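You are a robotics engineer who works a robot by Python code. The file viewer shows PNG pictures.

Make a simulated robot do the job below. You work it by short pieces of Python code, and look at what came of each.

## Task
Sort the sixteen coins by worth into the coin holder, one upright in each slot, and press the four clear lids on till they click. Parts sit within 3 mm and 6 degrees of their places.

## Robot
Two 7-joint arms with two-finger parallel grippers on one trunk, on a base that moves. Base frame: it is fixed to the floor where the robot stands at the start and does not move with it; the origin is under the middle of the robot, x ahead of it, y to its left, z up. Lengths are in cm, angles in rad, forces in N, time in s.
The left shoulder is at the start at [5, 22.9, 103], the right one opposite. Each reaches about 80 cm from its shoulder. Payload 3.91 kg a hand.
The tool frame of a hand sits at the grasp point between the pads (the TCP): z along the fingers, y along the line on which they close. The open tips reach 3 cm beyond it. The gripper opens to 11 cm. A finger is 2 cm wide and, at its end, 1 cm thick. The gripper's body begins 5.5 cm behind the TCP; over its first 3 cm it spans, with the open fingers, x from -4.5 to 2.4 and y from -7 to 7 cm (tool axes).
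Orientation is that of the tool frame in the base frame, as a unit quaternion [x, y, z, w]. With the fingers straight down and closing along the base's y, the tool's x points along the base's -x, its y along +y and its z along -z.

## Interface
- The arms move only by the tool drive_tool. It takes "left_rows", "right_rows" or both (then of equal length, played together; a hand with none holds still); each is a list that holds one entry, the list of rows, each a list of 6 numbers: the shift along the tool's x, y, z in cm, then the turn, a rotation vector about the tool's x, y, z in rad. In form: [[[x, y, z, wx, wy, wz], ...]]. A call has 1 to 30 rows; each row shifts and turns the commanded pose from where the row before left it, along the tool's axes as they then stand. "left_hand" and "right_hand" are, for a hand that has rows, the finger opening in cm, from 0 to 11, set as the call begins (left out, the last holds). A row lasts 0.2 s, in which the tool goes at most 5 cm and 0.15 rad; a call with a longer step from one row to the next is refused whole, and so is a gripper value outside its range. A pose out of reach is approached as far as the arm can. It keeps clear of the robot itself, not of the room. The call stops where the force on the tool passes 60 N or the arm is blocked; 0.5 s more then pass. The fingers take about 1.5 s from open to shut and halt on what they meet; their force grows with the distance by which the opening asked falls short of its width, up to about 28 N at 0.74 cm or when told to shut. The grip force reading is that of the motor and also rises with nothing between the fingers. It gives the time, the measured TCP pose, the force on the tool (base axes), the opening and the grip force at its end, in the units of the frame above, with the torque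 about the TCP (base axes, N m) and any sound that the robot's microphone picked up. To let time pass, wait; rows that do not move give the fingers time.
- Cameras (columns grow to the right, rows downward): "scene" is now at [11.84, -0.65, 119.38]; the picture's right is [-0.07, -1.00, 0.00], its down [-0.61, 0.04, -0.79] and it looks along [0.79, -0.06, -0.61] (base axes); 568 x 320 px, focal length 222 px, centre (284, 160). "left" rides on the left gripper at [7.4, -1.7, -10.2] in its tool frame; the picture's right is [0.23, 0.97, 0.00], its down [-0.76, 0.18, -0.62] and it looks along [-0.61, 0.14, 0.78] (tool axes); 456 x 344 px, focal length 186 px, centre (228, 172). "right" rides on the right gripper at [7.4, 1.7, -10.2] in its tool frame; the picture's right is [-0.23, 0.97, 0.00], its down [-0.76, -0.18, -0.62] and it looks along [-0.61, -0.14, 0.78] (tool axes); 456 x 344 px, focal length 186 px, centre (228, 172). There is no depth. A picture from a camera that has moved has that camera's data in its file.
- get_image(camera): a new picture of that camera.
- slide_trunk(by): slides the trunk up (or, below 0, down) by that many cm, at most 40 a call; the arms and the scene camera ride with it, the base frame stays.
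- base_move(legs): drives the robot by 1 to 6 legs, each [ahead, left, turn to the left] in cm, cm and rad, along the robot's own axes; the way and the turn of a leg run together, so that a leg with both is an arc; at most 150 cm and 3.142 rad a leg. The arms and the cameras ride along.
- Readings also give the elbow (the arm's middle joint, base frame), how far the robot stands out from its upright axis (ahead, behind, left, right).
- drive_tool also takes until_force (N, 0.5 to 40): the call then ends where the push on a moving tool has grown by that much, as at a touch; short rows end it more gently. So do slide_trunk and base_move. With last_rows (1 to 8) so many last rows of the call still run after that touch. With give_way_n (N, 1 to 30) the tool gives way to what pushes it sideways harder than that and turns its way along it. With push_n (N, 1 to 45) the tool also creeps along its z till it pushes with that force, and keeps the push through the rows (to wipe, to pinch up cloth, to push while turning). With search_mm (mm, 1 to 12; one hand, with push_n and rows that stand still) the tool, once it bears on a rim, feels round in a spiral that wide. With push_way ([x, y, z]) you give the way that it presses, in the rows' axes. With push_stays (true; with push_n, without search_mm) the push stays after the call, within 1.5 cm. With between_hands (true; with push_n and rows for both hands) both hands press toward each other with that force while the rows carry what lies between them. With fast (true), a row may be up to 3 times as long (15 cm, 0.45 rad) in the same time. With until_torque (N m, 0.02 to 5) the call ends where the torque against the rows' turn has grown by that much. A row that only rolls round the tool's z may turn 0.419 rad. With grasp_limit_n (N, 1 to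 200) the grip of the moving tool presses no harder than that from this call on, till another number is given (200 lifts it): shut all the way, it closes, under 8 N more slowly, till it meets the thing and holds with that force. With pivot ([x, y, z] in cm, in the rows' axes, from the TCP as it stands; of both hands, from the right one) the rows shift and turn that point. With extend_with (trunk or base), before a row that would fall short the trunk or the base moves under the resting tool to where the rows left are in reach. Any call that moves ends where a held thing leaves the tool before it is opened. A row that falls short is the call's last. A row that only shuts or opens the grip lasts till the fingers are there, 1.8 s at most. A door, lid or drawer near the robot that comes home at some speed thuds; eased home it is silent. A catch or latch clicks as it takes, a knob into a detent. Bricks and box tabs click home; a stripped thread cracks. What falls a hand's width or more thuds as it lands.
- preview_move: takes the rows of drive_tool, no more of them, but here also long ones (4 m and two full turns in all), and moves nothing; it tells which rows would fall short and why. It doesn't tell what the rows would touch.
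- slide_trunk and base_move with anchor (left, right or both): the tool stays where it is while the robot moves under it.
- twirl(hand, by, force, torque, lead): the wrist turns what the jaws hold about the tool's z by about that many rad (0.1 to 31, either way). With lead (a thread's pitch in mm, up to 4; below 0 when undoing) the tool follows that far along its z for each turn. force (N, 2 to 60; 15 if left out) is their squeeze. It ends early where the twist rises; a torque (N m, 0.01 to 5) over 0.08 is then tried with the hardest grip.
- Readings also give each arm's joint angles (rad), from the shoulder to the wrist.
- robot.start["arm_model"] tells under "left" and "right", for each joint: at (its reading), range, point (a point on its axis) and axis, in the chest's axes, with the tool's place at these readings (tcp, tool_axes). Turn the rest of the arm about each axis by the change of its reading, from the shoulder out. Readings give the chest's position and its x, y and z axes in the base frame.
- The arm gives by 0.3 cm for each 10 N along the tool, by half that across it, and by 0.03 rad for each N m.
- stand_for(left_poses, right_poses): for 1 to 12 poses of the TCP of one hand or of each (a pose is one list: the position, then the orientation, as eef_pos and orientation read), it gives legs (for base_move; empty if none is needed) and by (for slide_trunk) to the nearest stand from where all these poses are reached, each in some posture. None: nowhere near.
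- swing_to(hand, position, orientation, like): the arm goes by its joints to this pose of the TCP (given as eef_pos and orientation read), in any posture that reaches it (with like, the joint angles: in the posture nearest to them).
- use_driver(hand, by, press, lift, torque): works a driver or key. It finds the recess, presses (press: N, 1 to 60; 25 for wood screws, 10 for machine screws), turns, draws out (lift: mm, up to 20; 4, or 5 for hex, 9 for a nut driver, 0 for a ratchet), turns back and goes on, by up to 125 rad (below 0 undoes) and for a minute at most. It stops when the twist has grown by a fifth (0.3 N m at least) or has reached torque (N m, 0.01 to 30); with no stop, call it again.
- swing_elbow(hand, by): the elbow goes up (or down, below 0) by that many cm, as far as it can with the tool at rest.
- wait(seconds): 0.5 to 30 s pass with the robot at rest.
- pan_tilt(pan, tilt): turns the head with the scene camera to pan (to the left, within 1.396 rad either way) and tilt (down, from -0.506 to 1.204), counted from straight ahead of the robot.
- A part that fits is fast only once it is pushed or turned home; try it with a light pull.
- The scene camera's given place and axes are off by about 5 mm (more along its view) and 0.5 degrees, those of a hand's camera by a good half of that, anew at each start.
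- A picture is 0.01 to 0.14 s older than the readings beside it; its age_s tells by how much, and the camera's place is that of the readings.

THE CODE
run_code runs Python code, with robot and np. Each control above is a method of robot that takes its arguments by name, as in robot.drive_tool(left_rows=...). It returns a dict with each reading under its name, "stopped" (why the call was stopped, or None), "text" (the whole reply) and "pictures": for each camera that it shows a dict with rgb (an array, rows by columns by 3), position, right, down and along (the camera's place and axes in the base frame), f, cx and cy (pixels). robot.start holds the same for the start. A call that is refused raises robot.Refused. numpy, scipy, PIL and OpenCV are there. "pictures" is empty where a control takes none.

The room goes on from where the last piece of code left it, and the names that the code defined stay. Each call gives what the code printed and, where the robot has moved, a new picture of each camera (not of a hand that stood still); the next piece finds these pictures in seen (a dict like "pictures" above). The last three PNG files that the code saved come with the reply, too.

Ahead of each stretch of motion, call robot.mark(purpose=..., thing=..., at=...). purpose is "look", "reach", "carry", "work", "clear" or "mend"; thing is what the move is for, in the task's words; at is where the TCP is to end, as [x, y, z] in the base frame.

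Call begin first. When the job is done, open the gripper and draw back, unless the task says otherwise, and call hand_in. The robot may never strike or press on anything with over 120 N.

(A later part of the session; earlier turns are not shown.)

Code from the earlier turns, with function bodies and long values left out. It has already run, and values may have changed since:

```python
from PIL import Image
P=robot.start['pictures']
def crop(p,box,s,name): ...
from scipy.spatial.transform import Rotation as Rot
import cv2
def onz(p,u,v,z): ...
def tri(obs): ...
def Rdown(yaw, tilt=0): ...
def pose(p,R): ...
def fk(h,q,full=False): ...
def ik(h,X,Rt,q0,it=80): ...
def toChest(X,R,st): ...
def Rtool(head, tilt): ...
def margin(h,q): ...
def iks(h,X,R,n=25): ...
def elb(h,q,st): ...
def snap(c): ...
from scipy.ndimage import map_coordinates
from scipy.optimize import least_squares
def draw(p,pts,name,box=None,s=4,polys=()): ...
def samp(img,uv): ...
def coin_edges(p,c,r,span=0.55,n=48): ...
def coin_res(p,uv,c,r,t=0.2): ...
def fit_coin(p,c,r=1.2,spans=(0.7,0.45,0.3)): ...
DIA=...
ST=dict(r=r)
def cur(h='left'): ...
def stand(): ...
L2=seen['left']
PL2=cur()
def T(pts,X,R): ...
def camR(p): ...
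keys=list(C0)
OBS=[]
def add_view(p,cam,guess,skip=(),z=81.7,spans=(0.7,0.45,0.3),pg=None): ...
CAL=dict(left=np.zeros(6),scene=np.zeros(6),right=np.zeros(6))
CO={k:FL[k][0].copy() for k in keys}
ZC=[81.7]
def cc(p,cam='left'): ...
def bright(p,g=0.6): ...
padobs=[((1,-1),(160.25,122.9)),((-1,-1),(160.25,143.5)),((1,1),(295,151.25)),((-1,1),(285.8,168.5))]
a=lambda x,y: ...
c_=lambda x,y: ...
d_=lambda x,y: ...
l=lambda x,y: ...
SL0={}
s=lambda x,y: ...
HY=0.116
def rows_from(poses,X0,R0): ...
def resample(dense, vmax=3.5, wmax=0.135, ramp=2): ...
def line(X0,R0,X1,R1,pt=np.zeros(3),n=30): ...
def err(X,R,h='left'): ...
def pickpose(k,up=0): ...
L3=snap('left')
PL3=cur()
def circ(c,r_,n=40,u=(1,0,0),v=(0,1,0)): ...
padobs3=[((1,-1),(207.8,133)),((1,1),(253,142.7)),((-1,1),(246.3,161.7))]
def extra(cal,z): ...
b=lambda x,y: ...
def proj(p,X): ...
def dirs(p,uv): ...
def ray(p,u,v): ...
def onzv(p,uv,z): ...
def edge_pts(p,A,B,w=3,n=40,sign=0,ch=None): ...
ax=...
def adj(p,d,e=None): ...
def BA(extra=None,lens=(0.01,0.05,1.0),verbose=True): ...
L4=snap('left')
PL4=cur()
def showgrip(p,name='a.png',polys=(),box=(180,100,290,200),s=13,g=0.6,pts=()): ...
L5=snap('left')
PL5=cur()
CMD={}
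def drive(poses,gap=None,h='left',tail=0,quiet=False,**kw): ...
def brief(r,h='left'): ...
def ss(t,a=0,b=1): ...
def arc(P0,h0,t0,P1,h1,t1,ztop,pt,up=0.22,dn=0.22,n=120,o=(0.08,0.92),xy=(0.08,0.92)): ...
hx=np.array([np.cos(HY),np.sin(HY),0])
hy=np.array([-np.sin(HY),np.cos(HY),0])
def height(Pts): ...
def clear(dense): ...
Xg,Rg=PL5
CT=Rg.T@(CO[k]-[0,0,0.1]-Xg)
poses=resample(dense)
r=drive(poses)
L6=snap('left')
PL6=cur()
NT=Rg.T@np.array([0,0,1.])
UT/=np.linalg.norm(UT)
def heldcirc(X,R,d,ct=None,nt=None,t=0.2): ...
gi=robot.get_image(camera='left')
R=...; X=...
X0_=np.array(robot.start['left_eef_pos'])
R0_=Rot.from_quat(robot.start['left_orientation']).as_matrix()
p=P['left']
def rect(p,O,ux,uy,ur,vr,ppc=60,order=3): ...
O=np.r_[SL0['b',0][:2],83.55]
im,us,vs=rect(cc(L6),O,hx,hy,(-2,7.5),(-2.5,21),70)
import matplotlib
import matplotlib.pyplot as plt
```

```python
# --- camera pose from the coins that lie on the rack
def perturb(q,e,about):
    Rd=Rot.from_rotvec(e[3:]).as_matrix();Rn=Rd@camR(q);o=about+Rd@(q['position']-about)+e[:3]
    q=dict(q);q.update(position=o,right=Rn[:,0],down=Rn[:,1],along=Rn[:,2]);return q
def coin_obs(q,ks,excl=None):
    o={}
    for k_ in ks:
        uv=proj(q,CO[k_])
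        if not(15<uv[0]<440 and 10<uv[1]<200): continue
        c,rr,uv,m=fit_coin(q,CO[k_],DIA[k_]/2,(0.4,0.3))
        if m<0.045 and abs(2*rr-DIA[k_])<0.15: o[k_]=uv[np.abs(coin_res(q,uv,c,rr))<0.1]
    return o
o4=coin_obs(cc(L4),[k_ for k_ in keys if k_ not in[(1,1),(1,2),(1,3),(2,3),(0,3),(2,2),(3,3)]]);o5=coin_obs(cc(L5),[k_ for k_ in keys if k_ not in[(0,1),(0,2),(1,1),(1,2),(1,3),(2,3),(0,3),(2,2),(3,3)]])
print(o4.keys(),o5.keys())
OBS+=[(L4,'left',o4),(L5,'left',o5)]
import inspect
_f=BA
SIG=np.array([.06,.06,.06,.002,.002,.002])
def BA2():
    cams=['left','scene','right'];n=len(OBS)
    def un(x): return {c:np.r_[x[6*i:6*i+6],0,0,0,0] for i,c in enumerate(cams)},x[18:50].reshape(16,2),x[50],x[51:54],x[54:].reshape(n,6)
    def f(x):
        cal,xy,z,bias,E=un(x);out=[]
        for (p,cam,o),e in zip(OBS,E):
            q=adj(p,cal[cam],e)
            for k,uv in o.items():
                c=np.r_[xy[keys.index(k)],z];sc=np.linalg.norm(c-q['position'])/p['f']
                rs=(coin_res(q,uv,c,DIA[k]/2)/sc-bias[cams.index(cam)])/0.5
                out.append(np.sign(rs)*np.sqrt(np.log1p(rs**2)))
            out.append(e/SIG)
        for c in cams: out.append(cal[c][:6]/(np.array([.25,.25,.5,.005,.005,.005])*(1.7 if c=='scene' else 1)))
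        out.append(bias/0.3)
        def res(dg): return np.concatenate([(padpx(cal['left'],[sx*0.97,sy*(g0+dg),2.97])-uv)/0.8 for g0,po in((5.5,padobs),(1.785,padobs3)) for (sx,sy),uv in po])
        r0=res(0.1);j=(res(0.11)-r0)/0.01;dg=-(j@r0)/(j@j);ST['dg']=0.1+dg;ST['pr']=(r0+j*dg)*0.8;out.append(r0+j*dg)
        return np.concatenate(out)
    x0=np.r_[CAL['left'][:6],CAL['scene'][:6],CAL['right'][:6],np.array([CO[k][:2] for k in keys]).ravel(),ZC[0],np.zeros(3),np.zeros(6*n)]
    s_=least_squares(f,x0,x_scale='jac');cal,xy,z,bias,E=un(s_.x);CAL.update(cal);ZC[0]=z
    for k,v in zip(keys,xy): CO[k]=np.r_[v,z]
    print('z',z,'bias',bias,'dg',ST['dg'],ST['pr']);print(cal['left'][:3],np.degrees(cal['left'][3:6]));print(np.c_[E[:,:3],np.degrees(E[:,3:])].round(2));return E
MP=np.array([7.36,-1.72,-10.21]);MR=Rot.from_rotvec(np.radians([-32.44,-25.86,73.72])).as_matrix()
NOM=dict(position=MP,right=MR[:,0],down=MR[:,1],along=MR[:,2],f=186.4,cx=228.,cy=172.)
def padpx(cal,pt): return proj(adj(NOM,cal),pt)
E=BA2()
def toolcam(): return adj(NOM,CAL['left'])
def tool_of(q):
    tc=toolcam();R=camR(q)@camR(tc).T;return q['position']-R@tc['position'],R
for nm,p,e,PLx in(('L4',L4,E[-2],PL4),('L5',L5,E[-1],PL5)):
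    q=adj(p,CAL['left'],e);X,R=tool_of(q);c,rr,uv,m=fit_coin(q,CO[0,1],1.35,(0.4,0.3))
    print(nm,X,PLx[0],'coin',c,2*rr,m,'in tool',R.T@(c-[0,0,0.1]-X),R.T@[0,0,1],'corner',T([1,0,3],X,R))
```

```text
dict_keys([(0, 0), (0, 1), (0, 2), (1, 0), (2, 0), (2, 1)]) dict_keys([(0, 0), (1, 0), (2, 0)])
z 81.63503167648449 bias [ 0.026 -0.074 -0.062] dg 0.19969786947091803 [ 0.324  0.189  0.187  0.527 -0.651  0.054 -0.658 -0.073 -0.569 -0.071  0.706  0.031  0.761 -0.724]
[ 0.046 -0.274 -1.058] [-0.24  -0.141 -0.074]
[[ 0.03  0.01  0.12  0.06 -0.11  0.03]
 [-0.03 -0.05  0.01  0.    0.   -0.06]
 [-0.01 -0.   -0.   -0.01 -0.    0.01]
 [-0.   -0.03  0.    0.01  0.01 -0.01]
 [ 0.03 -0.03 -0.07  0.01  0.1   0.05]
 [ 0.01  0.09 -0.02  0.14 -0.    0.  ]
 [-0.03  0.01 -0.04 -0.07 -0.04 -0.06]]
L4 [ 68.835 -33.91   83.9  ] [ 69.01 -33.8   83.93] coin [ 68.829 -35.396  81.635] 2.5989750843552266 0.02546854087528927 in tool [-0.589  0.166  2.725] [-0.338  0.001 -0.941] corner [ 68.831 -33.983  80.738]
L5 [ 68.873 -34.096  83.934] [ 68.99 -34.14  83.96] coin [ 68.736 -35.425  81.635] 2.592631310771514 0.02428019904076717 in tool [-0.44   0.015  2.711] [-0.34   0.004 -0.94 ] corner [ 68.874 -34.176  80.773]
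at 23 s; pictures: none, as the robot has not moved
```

```python
def coin_res(p,uv,c,r,t=0.1):
    a=np.linalg.norm(onzv(p,uv,c[2])[:,:2]-c[:2],axis=1);b=np.linalg.norm(onzv(p,uv,c[2]-t)[:,:2]-c[:2],axis=1)
    return np.minimum(a,b)-r
def BA2():
    cams=['left','scene','right'];n=len(OBS)
    def un(x): return {c:np.r_[x[6*i:6*i+6],0,0,0,0] for i,c in enumerate(cams)},x[18:50].reshape(16,2),x[50],x[51:54],x[54:54+n],x[54+n:].reshape(n,6)
    def f(x):
        cal,xy,z,bias,te,E=un(x);out=[]
        for (p,cam,o),e,t_ in zip(OBS,E,te):
            q=adj(p,cal[cam],e)
            for k,uv in o.items():
                c=np.r_[xy[keys.index(k)],z];sc=np.linalg.norm(c-q['position'])/p['f']
                rs=(coin_res(q,uv,c,DIA[k]/2,t_)/sc-bias[cams.index(cam)])/0.5
                out.append(np.sign(rs)*np.sqrt(np.log1p(rs**2)))
            out.append(e/SIG)
        for c in cams: out.append(cal[c][:6]/(np.array([.25,.25,.5,.005,.005,.005])*(1.7 if c=='scene' else 1)))
        out.append(bias/0.3);out.append((te-0.12)/0.05)
        def res(dg): return np.concatenate([(padpx(cal['left'],[sx*0.97,sy*(g0+dg),2.97])-uv)/0.6 for g0,po in((5.5,padobs),(1.785,padobs3)) for (sx,sy),uv in po]+[[(dg-0.06)/0.04]])
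        r0=res(0.1);j=(res(0.11)-r0)/0.01;dg=-(j@r0)/(j@j);ST['dg']=0.1+dg;ST['pr']=(r0+j*dg)*0.6;out.append(r0+j*dg)
        return np.concatenate(out)
    x0=np.r_[CAL['left'][:6],CAL['scene'][:6],CAL['right'][:6],np.array([CO[k][:2] for k in keys]).ravel(),ZC[0],np.zeros(3),np.full(n,0.12),np.zeros(6*n)]
    s_=least_squares(f,x0,x_scale='jac');cal,xy,z,bias,te,E=un(s_.x);CAL.update(cal);ZC[0]=z
    for k,v in zip(keys,xy): CO[k]=np.r_[v,z]
    print('cost',s_.cost,'z',z,'bias',bias,'te',te,'dg',ST['dg'],ST['pr']);print(cal['left'][:3],np.degrees(cal['left'][3:6]));print(np.c_[E[:,:3],np.degrees(E[:,3:])].round(2));return E
E=BA2()
for nm,p,e,PLx in(('L4',L4,E[-2],PL4),('L5',L5,E[-1],PL5)):
    q=adj(p,CAL['left'],e);X,R=tool_of(q);c,rr,uv,m=fit_coin(q,CO[0,1],1.35,(0.4,0.3))
    print(nm,X,PLx[0],'coin',c,2*rr,m,'in tool',R.T@(c-[0,0,0.1]-X),R.T@[0,0,1],'corner',T([1,0,3],X,R))
CT=R.T@(c-[0,0,0.1]-X);NT=R.T@np.array([0,0,1.])
# --- holder model
BL='brgy';BDIA=dict(b=2.7,r=2.5,g=2.3,y=2.0);HM=dict(w=0.34,rho=0.13,pu=1.8,pv=6.2,sd=0.04)
def occl(uv,gap):
    # pixels hidden by the body or the fingers
    tc=toolcam();m=np.zeros((344,456),np.uint8)
    cv2.fillPoly(m,[np.array([[0,330],[62,232],[88,183],[360,229],[384,268],[456,340],[456,344],[0,344]])],1)
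    for sy in(-1,1):
        g0=gap/2+0.05
        for pts in([[x,sy*y,z] for x in(-1.05,1.05) for y in(g0,g0+1.15) for z in(3.05,-5)],[[x,sy*y,z] for x in(-1.05,1.05) for y in(g0,g0+1.75) for z in(0.9,-5)],[[x,sy*y,z] for x in(-1.2,1.3) for y in(g0,g0+2) for z in(-3.5,-5.5)]):
            cv2.fillConvexPoly(m,cv2.convexHull(np.round(proj(tc,np.array(pts))).astype(np.int32)),1)
    cv2.ellipse(m,(228,153),(17,12),10,0,360,1,-1)
    m=cv2.dilate(m,np.ones((3,3),np.uint8));m[:2]=1;m[:,:2]=1;m[:,-2:]=1
    u=np.clip(uv[...,0].astype(int),0,455);v=np.clip(uv[...,1].astype(int),0,343);return m[v,u]>0
HO=[np.r_[SL0['b',0][:2],83.6]+0.14*hy-0.08*hx,HY]
def hax(): a=HO[1];return np.array([np.cos(a),np.sin(a),0]),np.array([-np.sin(a),np.cos(a),0])
def slot(b_,i): ux,uy=hax();return HO[0]+ux*HM['pu']*i+uy*HM['pv']*BL.index(b_)
def prof(p,img,C,ax,ax2,half,wid,gap):
    s_=np.linspace(-half,half,int(half*100)+1);t_=np.linspace(-wid,wid,9)
    uv=proj(p,C+s_[:,None,None]*ax+t_[None,:,None]*ax2)
    if occl(uv[3:-3],gap).any(): return None,None
    return s_,map_coordinates(img,[uv[...,1]-0.5,uv[...,0]-0.5],order=3,mode='nearest',prefilter=False).mean(1)
from scipy.ndimage import spline_filter
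FILLED=set()
def hold_feats(q,gap,half=0.3):
    ux,uy=hax();F=[];rgb=q['rgb'].astype(float)
    for j,b_ in enumerate(BL):
        img=spline_filter(dict(b=rgb[...,2],r=rgb[...,0],g=rgb[...,1],y=rgb[...,:2].mean(-1))[b_]);d=BDIA[b_]
        for i in range(4):
            C=slot(b_,i);al=np.arctan2((C-q['position'])@ux,(q['position']-C)[2]);off=-HM['w']/2+HM['rho']*(1-np.cos(al)-np.sin(al))/np.cos(al)
            if (b_,i) not in FILLED and (b_,i-1) not in FILLED:
              for dv in(-0.45,0.45):
                s_,I=prof(q,img,C+ux*off+uy*dv,ux,uy,half,0.3,gap)
                if s_ is None: continue
                G=-np.gradient(I);m=np.argmax(G);ww=np.clip(G-0.5*G[m],0,None)*(np.abs(s_-s_[m])<0.12)
                if 2<m<len(s_)-3 and I[max(0,m-6)]-I[min(len(I)-1,m+6)]>0.1*I.max(): F.append(('u',b_,i,dv,proj(q,C+ux*(off+ww@s_/ww.sum())+uy*dv)))
            if i<3 and (b_,i) not in FILLED:
                for sg in(-1,1):
                    Cs=C+ux*0.9+uy*sg*(d+0.2)/2-[0,0,HM['sd']];s_,I=prof(q,img,Cs,uy,ux,half-0.05,0.35,gap)
                    if s_ is None: continue
                    m=np.argmin(I[3:-3])+3;base=min(I[:m].max(),I[m:].max());dep=base-I[m]
                    if dep>0.06*base:
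                        ww=np.clip(base-0.5*dep-I,0,None)*(np.abs(s_-s_[m])<0.1);F.append(('v',b_,i,sg,proj(q,Cs+uy*(ww@s_/ww.sum()))))
    return F
def hold_res(q,F):
    ux,uy=hax();out=[]
    for kind,b_,i,a_,uv in F:
        C=slot(b_,i)
        if kind=='u':
            al=np.arctan2((C-q['position'])@ux,(q['position']-C)[2]);off=-HM['w']/2+HM['rho']*(1-np.cos(al)-np.sin(al))/np.cos(al)
            out.append((onzv(q,uv,C[2])-C)@ux-off)
        else: out.append((onzv(q,uv,C[2]-HM['sd'])-C)@uy-a_*(BDIA[b_]+0.2)/2)
    return np.array(out)
def hold_fit(p,gap,sig=(0.08,0.08,0.08,0.003,0.003,0.003),verbose=True):
    q0=cc(p);q=q0;about=tool_of(q0)[0];e=np.zeros(6)
    for it in range(3):
        F=hold_feats(q,gap,0.34 if it==0 else 0.26)
        def f(e):
            rs=hold_res(perturb(q0,e,about),F)/0.02
            return np.r_[np.sign(rs)*np.sqrt(2*np.log1p(rs**2/2)),e/np.array(sig)]
        s_=least_squares(f,e,x_scale=np.array(sig));e=s_.x;q=perturb(q0,e,about)
    rs=hold_res(q,F)
    if verbose: print('holder fit: nu',sum(f_[0]=='u' for f_ in F),'nv',sum(f_[0]=='v' for f_ in F),'mad %.3f'%np.median(np.abs(rs)),'e',e[:3],np.degrees(e[3:]).round(2))
    return q,F,rs
q6,F,rs=hold_fit(L6,2.59,sig=(0.2,0.2,0.15,0.003,0.003,0.01))
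for f_,r_ in zip(F,rs): print(f_[:4],round(r_,3),end='; ')
X,R=tool_of(q6);ux,uy=hax();d=X+R@CT-slot('b',3);print('\ncoin rel slot',d@ux,d@uy,d[2],'normal',(R@NT)@ux,(R@NT)@uy,(R@NT)[2])
```

```text
cost 265.1802764270559 z 81.58333658324456 bias [ 0.073 -0.069 -0.043] te [0.086 0.079 0.129 0.116 0.061 0.042 0.053] dg 0.08844689224968713 [-0.012 -0.226 -0.145  0.69  -0.105 -0.03  -0.368  0.313  0.296 -0.18   0.133 -0.333  0.064 -0.563  0.427]
[ 0.055 -0.28  -0.647] [-0.066 -0.186 -0.113]
[[-0.    0.01 -0.02  0.04  0.05  0.03]
 [-0.04 -0.05 -0.02 -0.08  0.05 -0.08]
 [-0.   -0.01 -0.01 -0.01  0.    0.01]
 [ 0.   -0.01 -0.01  0.02  0.02 -0.01]
 [ 0.03 -0.02 -0.04 -0.06  0.07  0.06]
 [ 0.02  0.09  0.06  0.11 -0.04 -0.02]
 [-0.01 -0.01  0.03 -0.06 -0.02  0.  ]]
L4 [ 68.848 -33.918  83.988] [ 69.01 -33.8   83.93] coin [ 68.835 -35.502  81.583] 2.6359058322077122 0.014440595411777335 in tool [-0.633  0.169  2.89 ] [-0.339  0.002 -0.941] corner [ 68.846 -33.994  80.826]
L5 [ 68.899 -34.118  84.005] [ 68.99 -34.14  83.96] coin [ 68.757 -35.512  81.583] 2.6072026418390393 0.02062716328305092 in tool [-0.461  0.016  2.848] [-0.34   0.003 -0.94 ] corner [ 68.9   -34.198  80.843]
holder fit: nu 13 nv 12 mad 0.003 e [-0.044 -0.081  0.063] [0.03 0.04 0.11]
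('v', 'b', 1, -1) -0.0; ('u', 'b', 2, -0.45) -0.005; ('v', 'b', 2, -1) -0.003; ('v', 'r', 1, -1) 0.007; ('v', 'r', 1, 1) -0.007; ('u', 'r', 2, -0.45) 0.006; ('u', 'r', 2, 0.45) -0.0; ('v', 'r', 2, -1) 0.012; ('v', 'r', 2, 1) -0.005; ('u', 'r', 3, -0.45) -0.0; ('u', 'r', 3, 0.45) 0.002; ('u', 'g', 0, -0.45) -0.009; ('u', 'g', 0, 0.45) 0.002; ('v', 'g', 0, -1) 0.0; ('v', 'g', 0, 1) -0.004; ('u', 'g', 1, -0.45) -0.002; ('u', 'g', 1, 0.45) 0.002; ('v', 'g', 1, -1) 0.003; ('v', 'g', 1, 1) -0.005; ('u', 'g', 2, -0.45) -0.001; ('u', 'g', 2, 0.45) 0.004; ('v', 'g', 2, -1) 0.003; ('v', 'g', 2, 1) 0.001; ('u', 'g', 3, -0.45) 0.001; ('u', 'g', 3, 0.45) -0.0; 
coin rel slot -0.16573370648777522 -0.2754117660372596 2.090182766956815 normal -0.9999708760138865 -0.0023317540769805033 0.007267052149630779
at 23 s; pictures: none, as the robot has not moved
```

```python
X,R=CMD['left']
dl=ux*0.10+uy*0.27
r=drive([(X+dl*0.7+[0,0,-0.25],R),(X+dl+[0,0,-0.45],R)])
L7=snap('left');q7,F,rs=hold_fit(L7,2.59,sig=(0.2,0.2,0.15,0.003,0.003,0.01))
def rel(q,b_,i):
    X,R=tool_of(q);ux,uy=hax();d=X+R@CT-slot(b_,i);n=R@NT
    return np.array([d@ux,d@uy,d[2]]),np.degrees([np.arctan2(-n@uy,-n@ux),np.arcsin(n[2])])
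print(rel(q6,'b',3),rel(q7,'b',3))
def slotpoly(b_,i):
    ux,uy=hax();C=slot(b_,i);l_=(BDIA[b_]+0.2)/2;w=HM['w']/2;return [C+ux*a*w+uy*c*l_ for a,c in((1,1),(1,-1),(-1,-1),(-1,1))]
def showslot(q,b_,d,name='a.png'):
    draw(bright(q,0.7),[],name,(190,120,270,200),15,polys=heldcirc(*tool_of(q),d)+[slotpoly(b_,i) for i in range(4)])
showslot(q7,'b',2.7)
draw(bright(q7,0.7),[],'b.png',(190,120,270,200),15)
```

```text
t 23.3 pos [81.72, -14.75, 86.76] F [-0.5, 0.0, -0.3] gap 2.59 7.5 q [1.79, 0.98, -2.17, 2.17, 0.1, -1.18, -1.26] elb [51.57, 7.66, 105.56] chz 102.56
holder fit: nu 16 nv 12 mad 0.005 e [-0.132 -0.028  0.1  ] [0.05 0.08 0.15]
(array([-0.166, -0.275,  2.09 ]), array([0.134, 0.416])) (array([-0.122, -0.022,  1.753]), array([0.136, 0.507]))
at 23 s; pictures: scene, left, a.png, b.png
```

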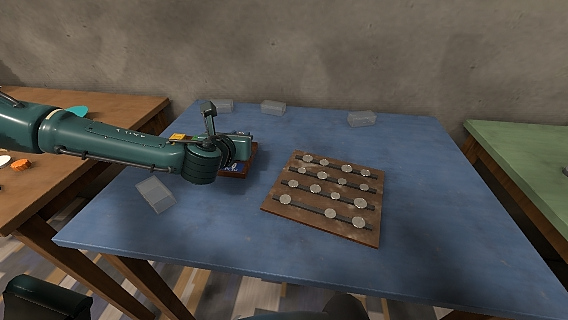

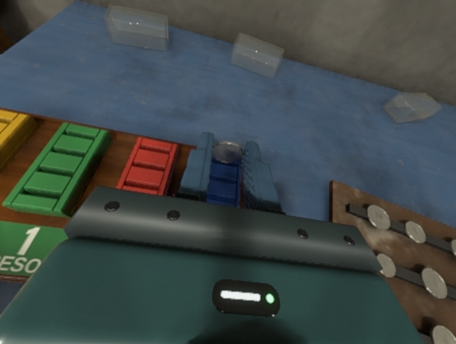

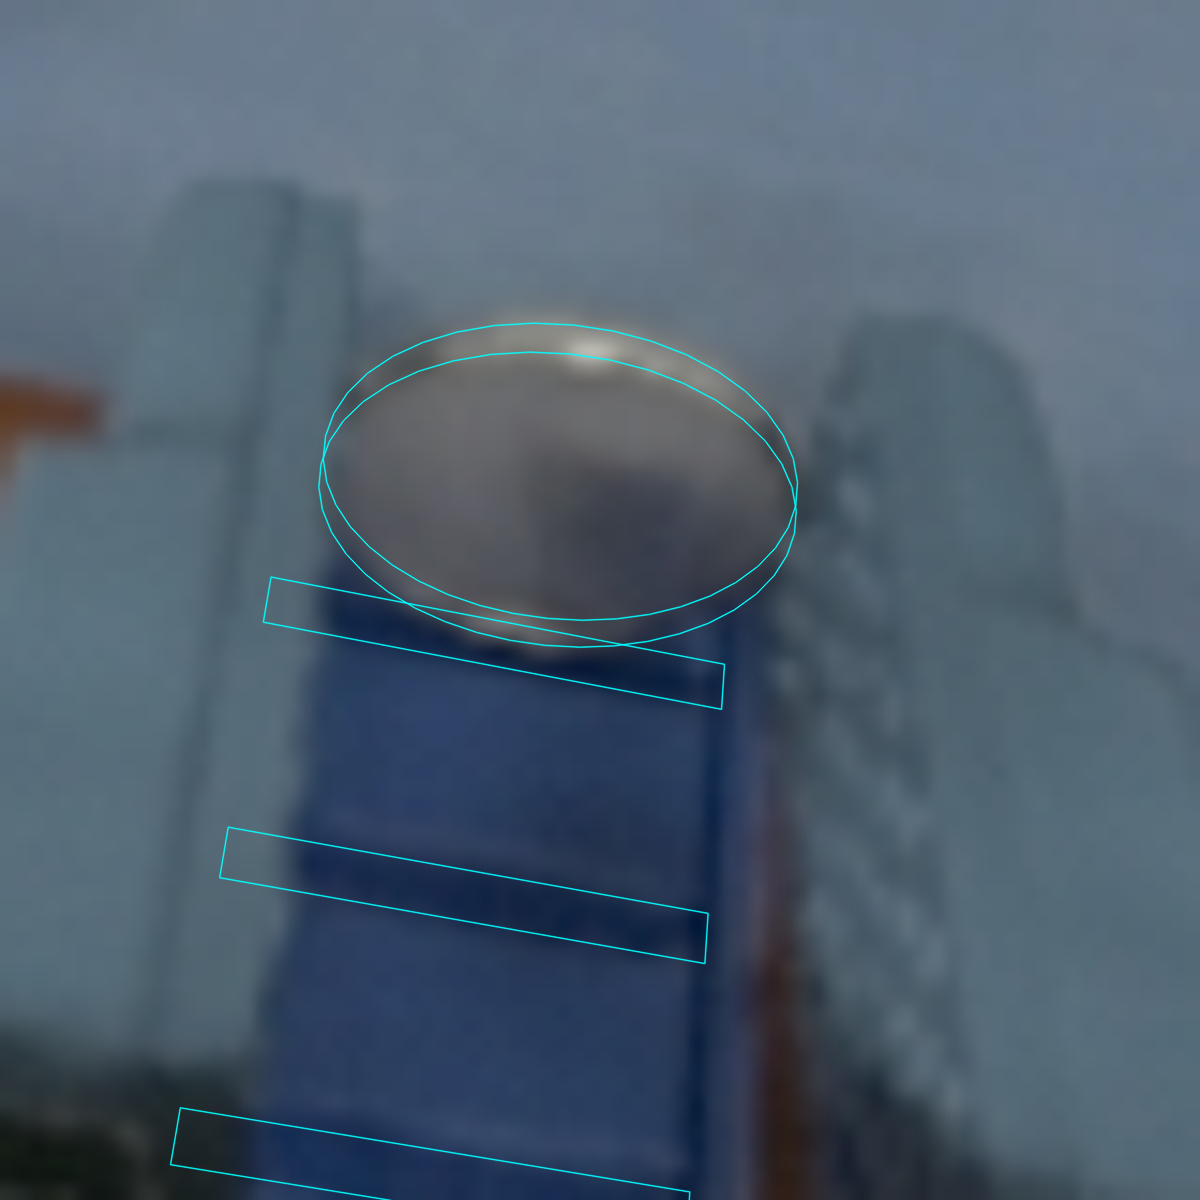

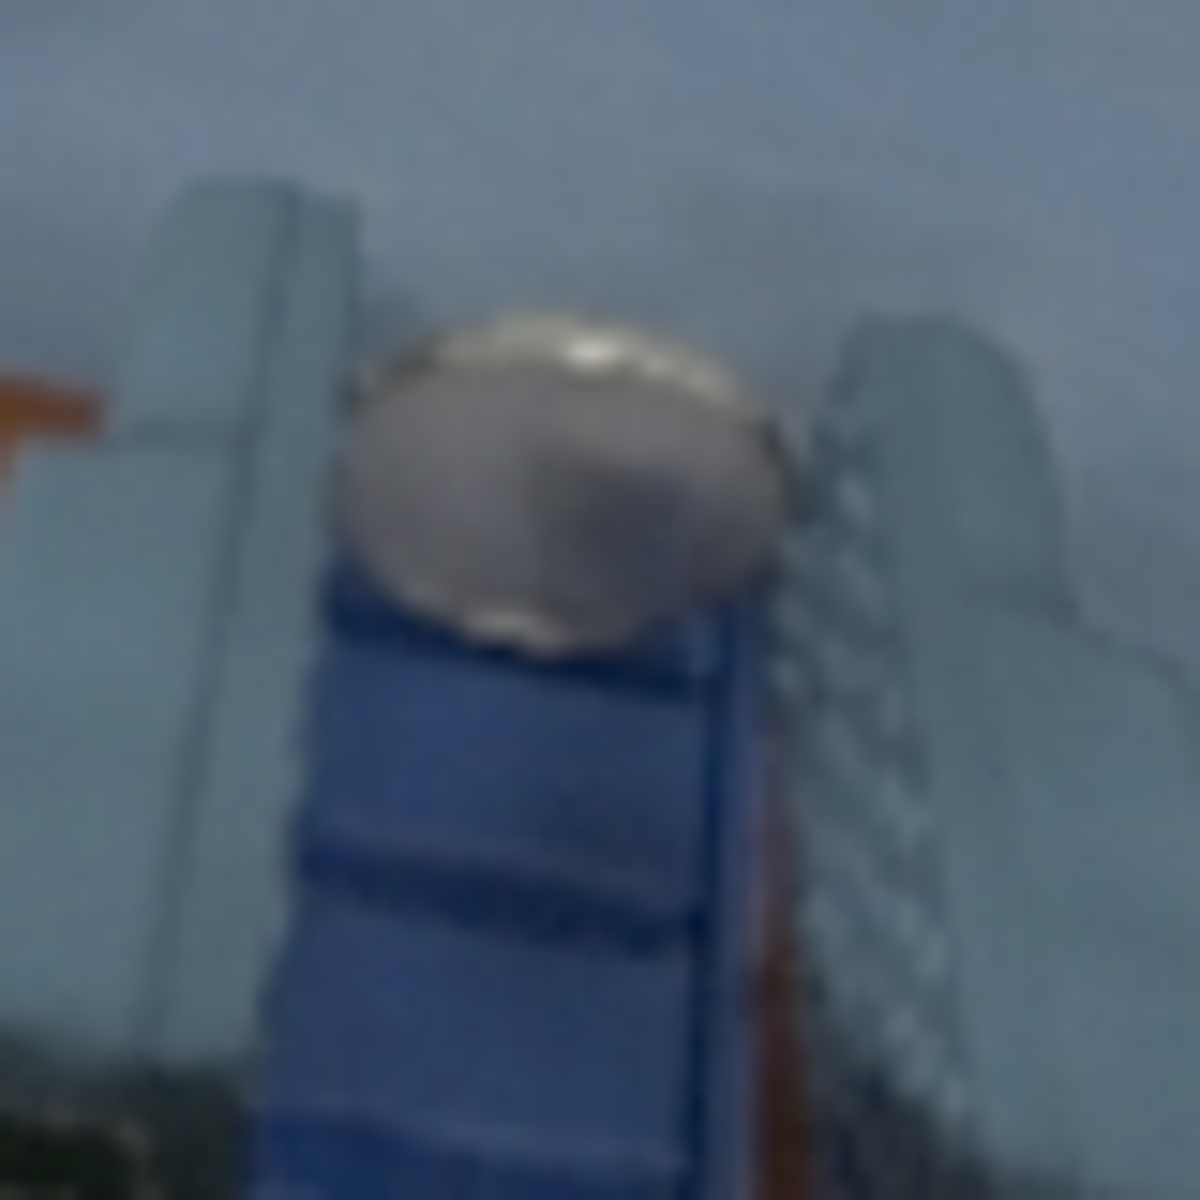

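```python
X,R=CMD['left']
dl=ux*0.08+uy*0.02
r=drive([(X+dl+[0,0,-z],R) for z in(0.15,0.3,0.45,0.6,0.72)],until_force=2.5,tail=1)
L8=snap('left');q8,F,rs=hold_fit(L8,2.59,sig=(0.2,0.2,0.15,0.003,0.003,0.01))
print(rel(q8,'b',3))
showslot(q8,'b',2.7)
draw(bright(q8,0.7),[],'b.png',(190,120,270,200),15)
```

```text
t 24.8 pos [81.82, -14.76, 85.96] F [0.5, 0.2, 1.2] gap 2.59 7.6 q [1.77, 0.97, -2.17, 2.15, 0.08, -1.18, -1.24] elb [51.85, 7.87, 105.28] chz 102.56
holder fit: nu 17 nv 11 mad 0.005 e [-0.095  0.002  0.004] [-0.01  0.06  0.14]
(array([ 0.03 , -0.002,  1.116]), array([0.195, 0.483]))
at 25 s; pictures: scene, left, a.png, b.png
```

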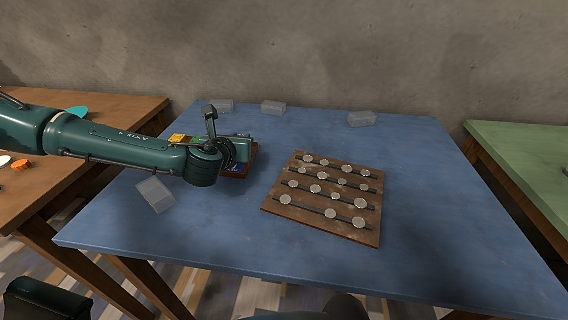

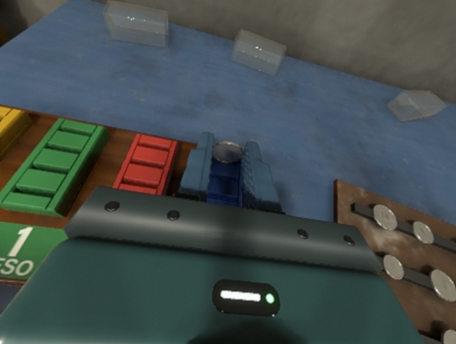

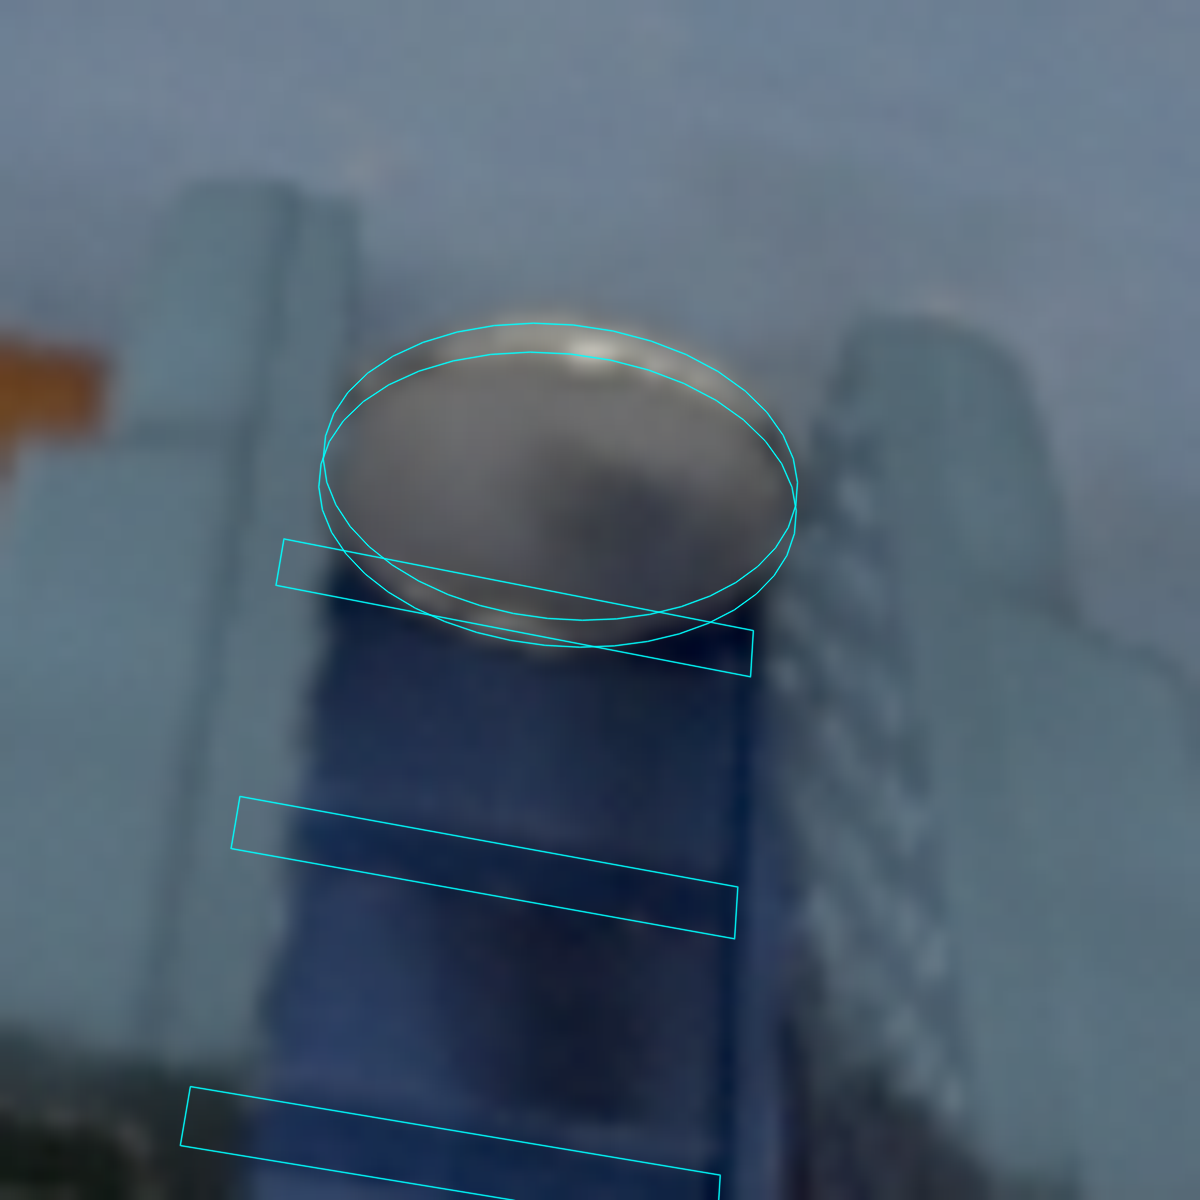

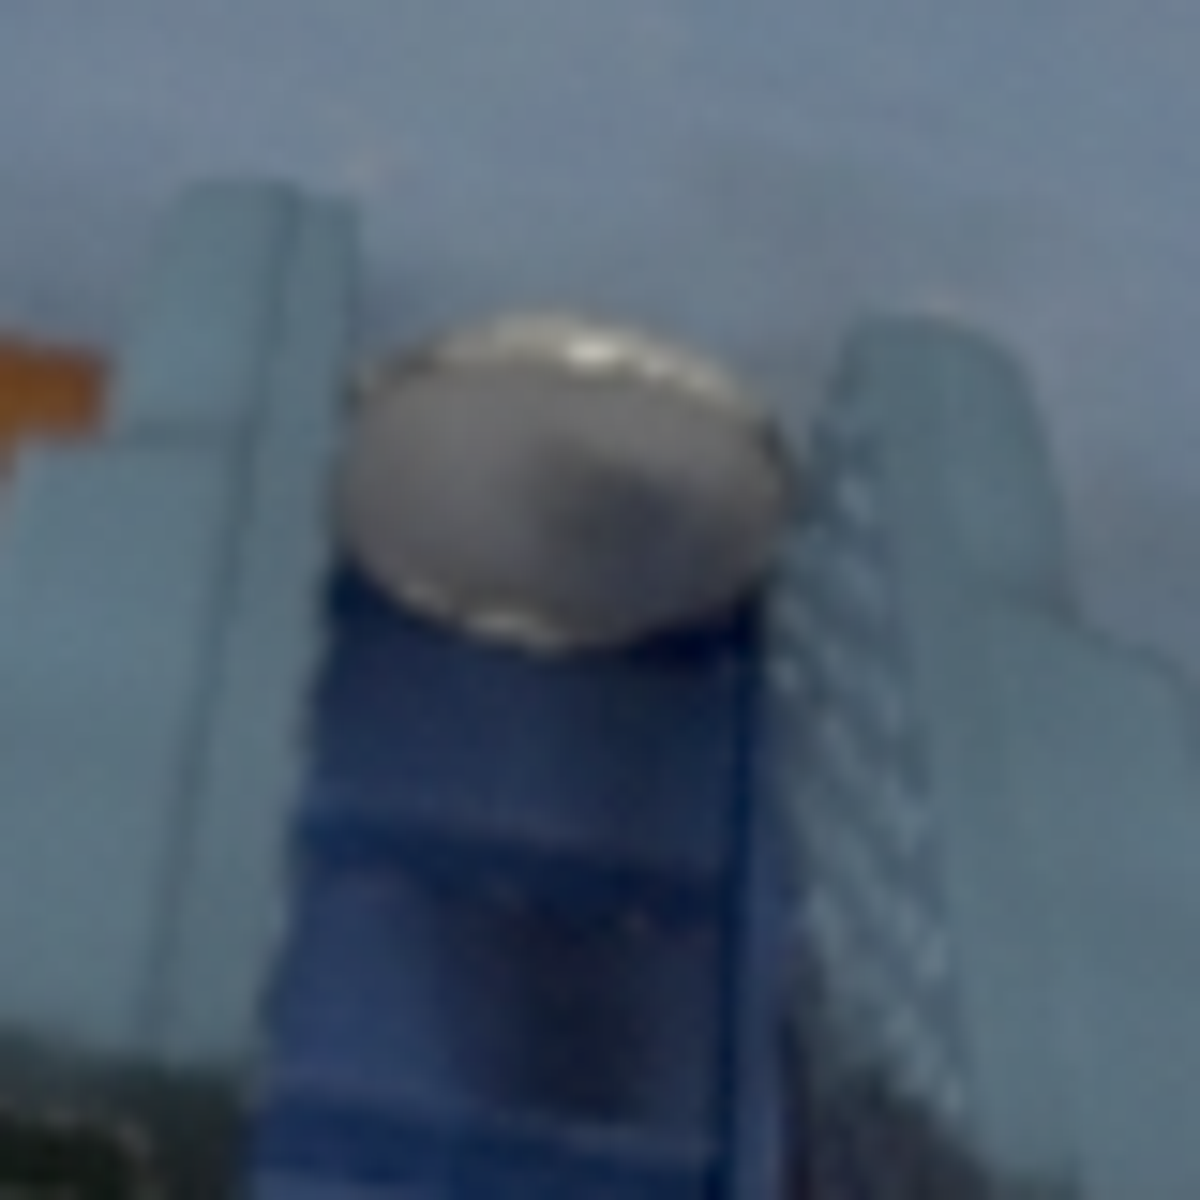

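```python
X,R=CMD['left']
r=drive([(X+[0,0,-z],R) for z in(0.12,0.24,0.36,0.46)],until_force=2.5,tail=2)
L9=snap('left');q9,F,rs=hold_fit(L9,2.59,sig=(0.2,0.2,0.15,0.003,0.003,0.01))
print(rel(q9,'b',3),'corner',T([-1,0,3],*tool_of(q9)))
showslot(q9,'b',2.7)
draw(bright(q9,0.7),[],'b.png',(190,120,270,200),15)
```

```text
t 26.2 pos [81.78, -14.74, 85.5] F [0.1, -0.2, 0.1] gap 2.59 7.2 q [1.75, 0.97, -2.17, 2.15, 0.06, -1.18, -1.23] elb [51.64, 7.33, 104.78] chz 102.56
holder fit: nu 17 nv 10 mad 0.003 e [-0.123 -0.064  0.017] [0.06 0.04 0.12]
(array([ 0.012, -0.01 ,  0.605]), array([0.089, 0.311])) corner [ 84.039 -14.558  83.647]
at 26 s; pictures: scene, left, a.png, b.png
```

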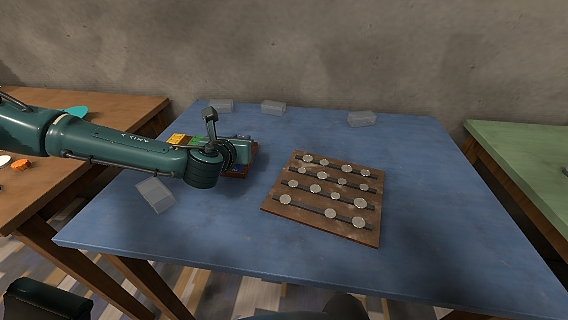

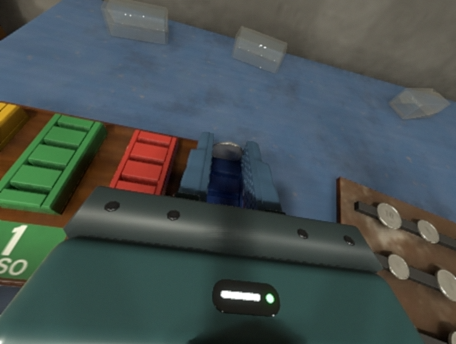

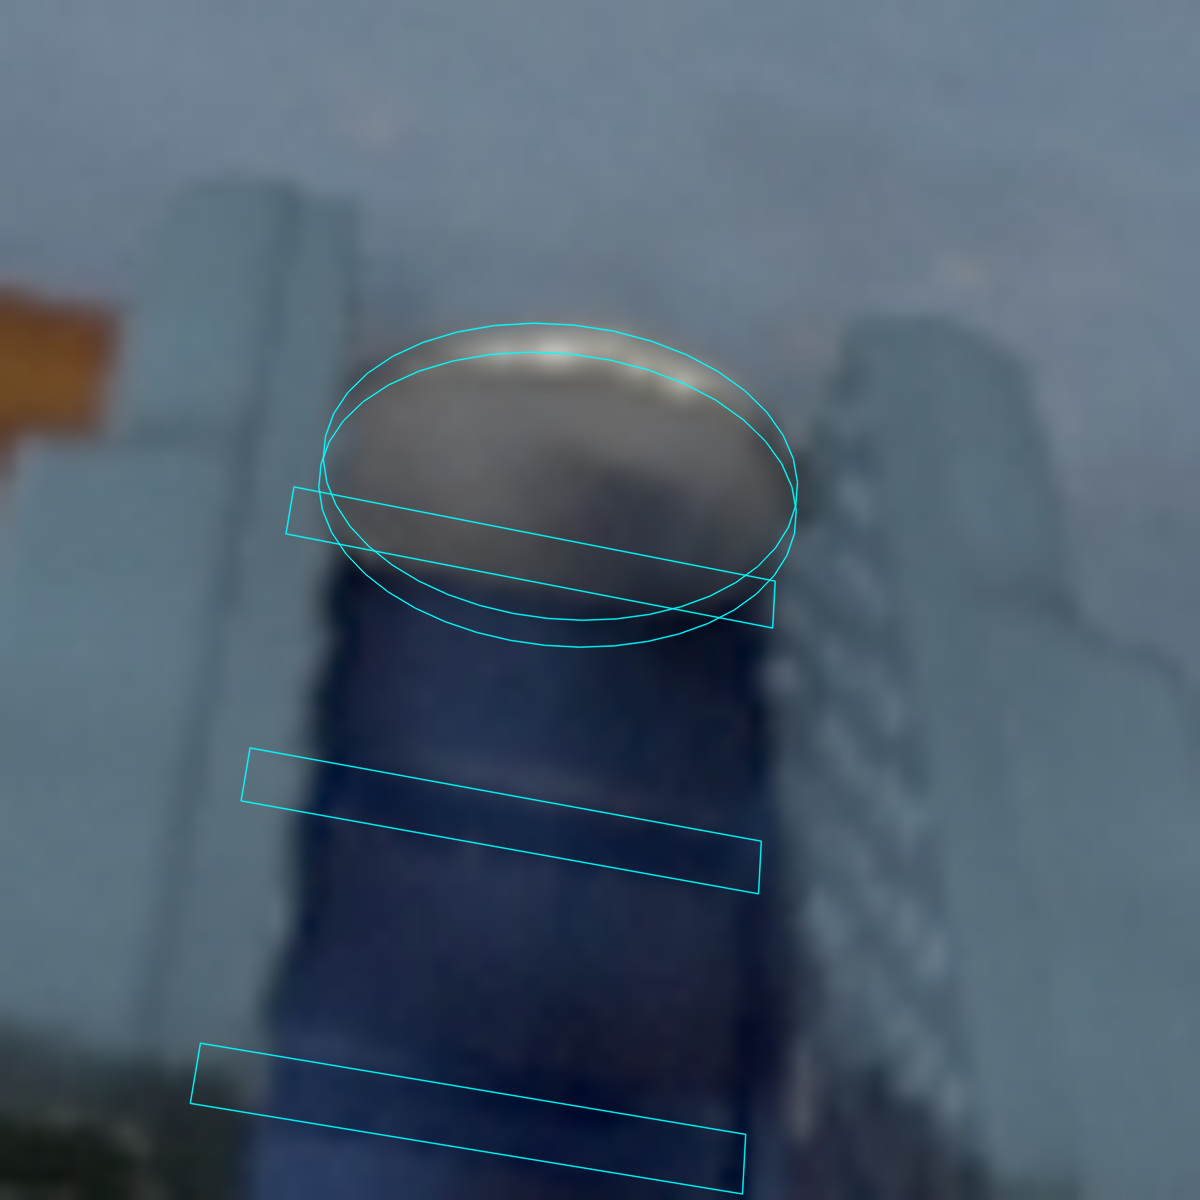

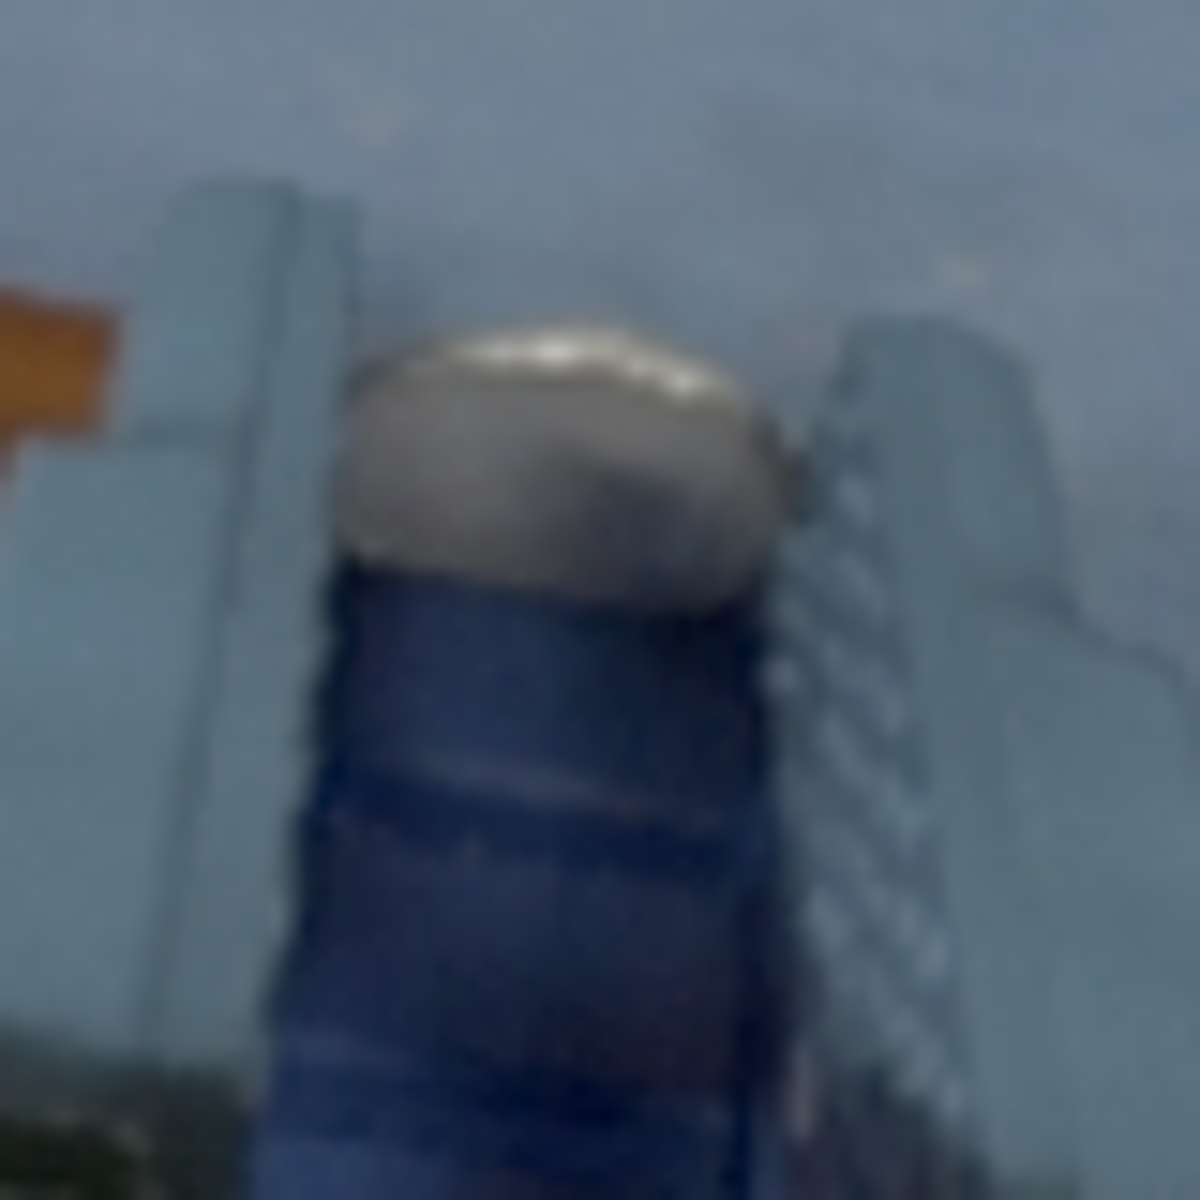

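```python
robot.mark(purpose="clear",thing="10 peso coin in the far blue slot",at=(CMD['left'][0]+[0,0,3]).tolist())
r=drive([CMD['left']],gap=3.4)
FILLED.add(('b',3))
L10=snap('left');q10,F,rs=hold_fit(L10,3.4,sig=(0.2,0.2,0.15,0.003,0.003,0.01))
print(rel(q10,'b',3))
def seated(b_,i,zc,du=0):
    ux,uy=hax();return [circ(slot(b_,i)+ux*(du+s_*0.1)+[0,0,zc],BDIA[b_]/2,u=uy,v=(0,0,1)) for s_ in(-1,1)]
draw(bright(q10,0.7),[],'a.png',(190,120,270,200),15,polys=seated('b',3,-0.15)+[slotpoly('b',i) for i in range(4)])
draw(bright(q10,0.7),[],'b.png',(190,120,270,200),15)
```

```text
t 26.8 pos [81.78, -14.74, 85.5] F [0.0, 1.3, 0.2] gap 3.37 0.0 q [1.75, 0.97, -2.17, 2.15, 0.06, -1.18, -1.23] elb [51.64, 7.33, 104.78] chz 102.56
holder fit: nu 16 nv 10 mad 0.005 e [-0.099 -0.045 -0.017] [0.11 0.03 0.2 ]
(array([0.038, 0.01 , 0.573]), array([0.164, 0.291]))
at 27 s; pictures: scene, left, a.png, b.png
```

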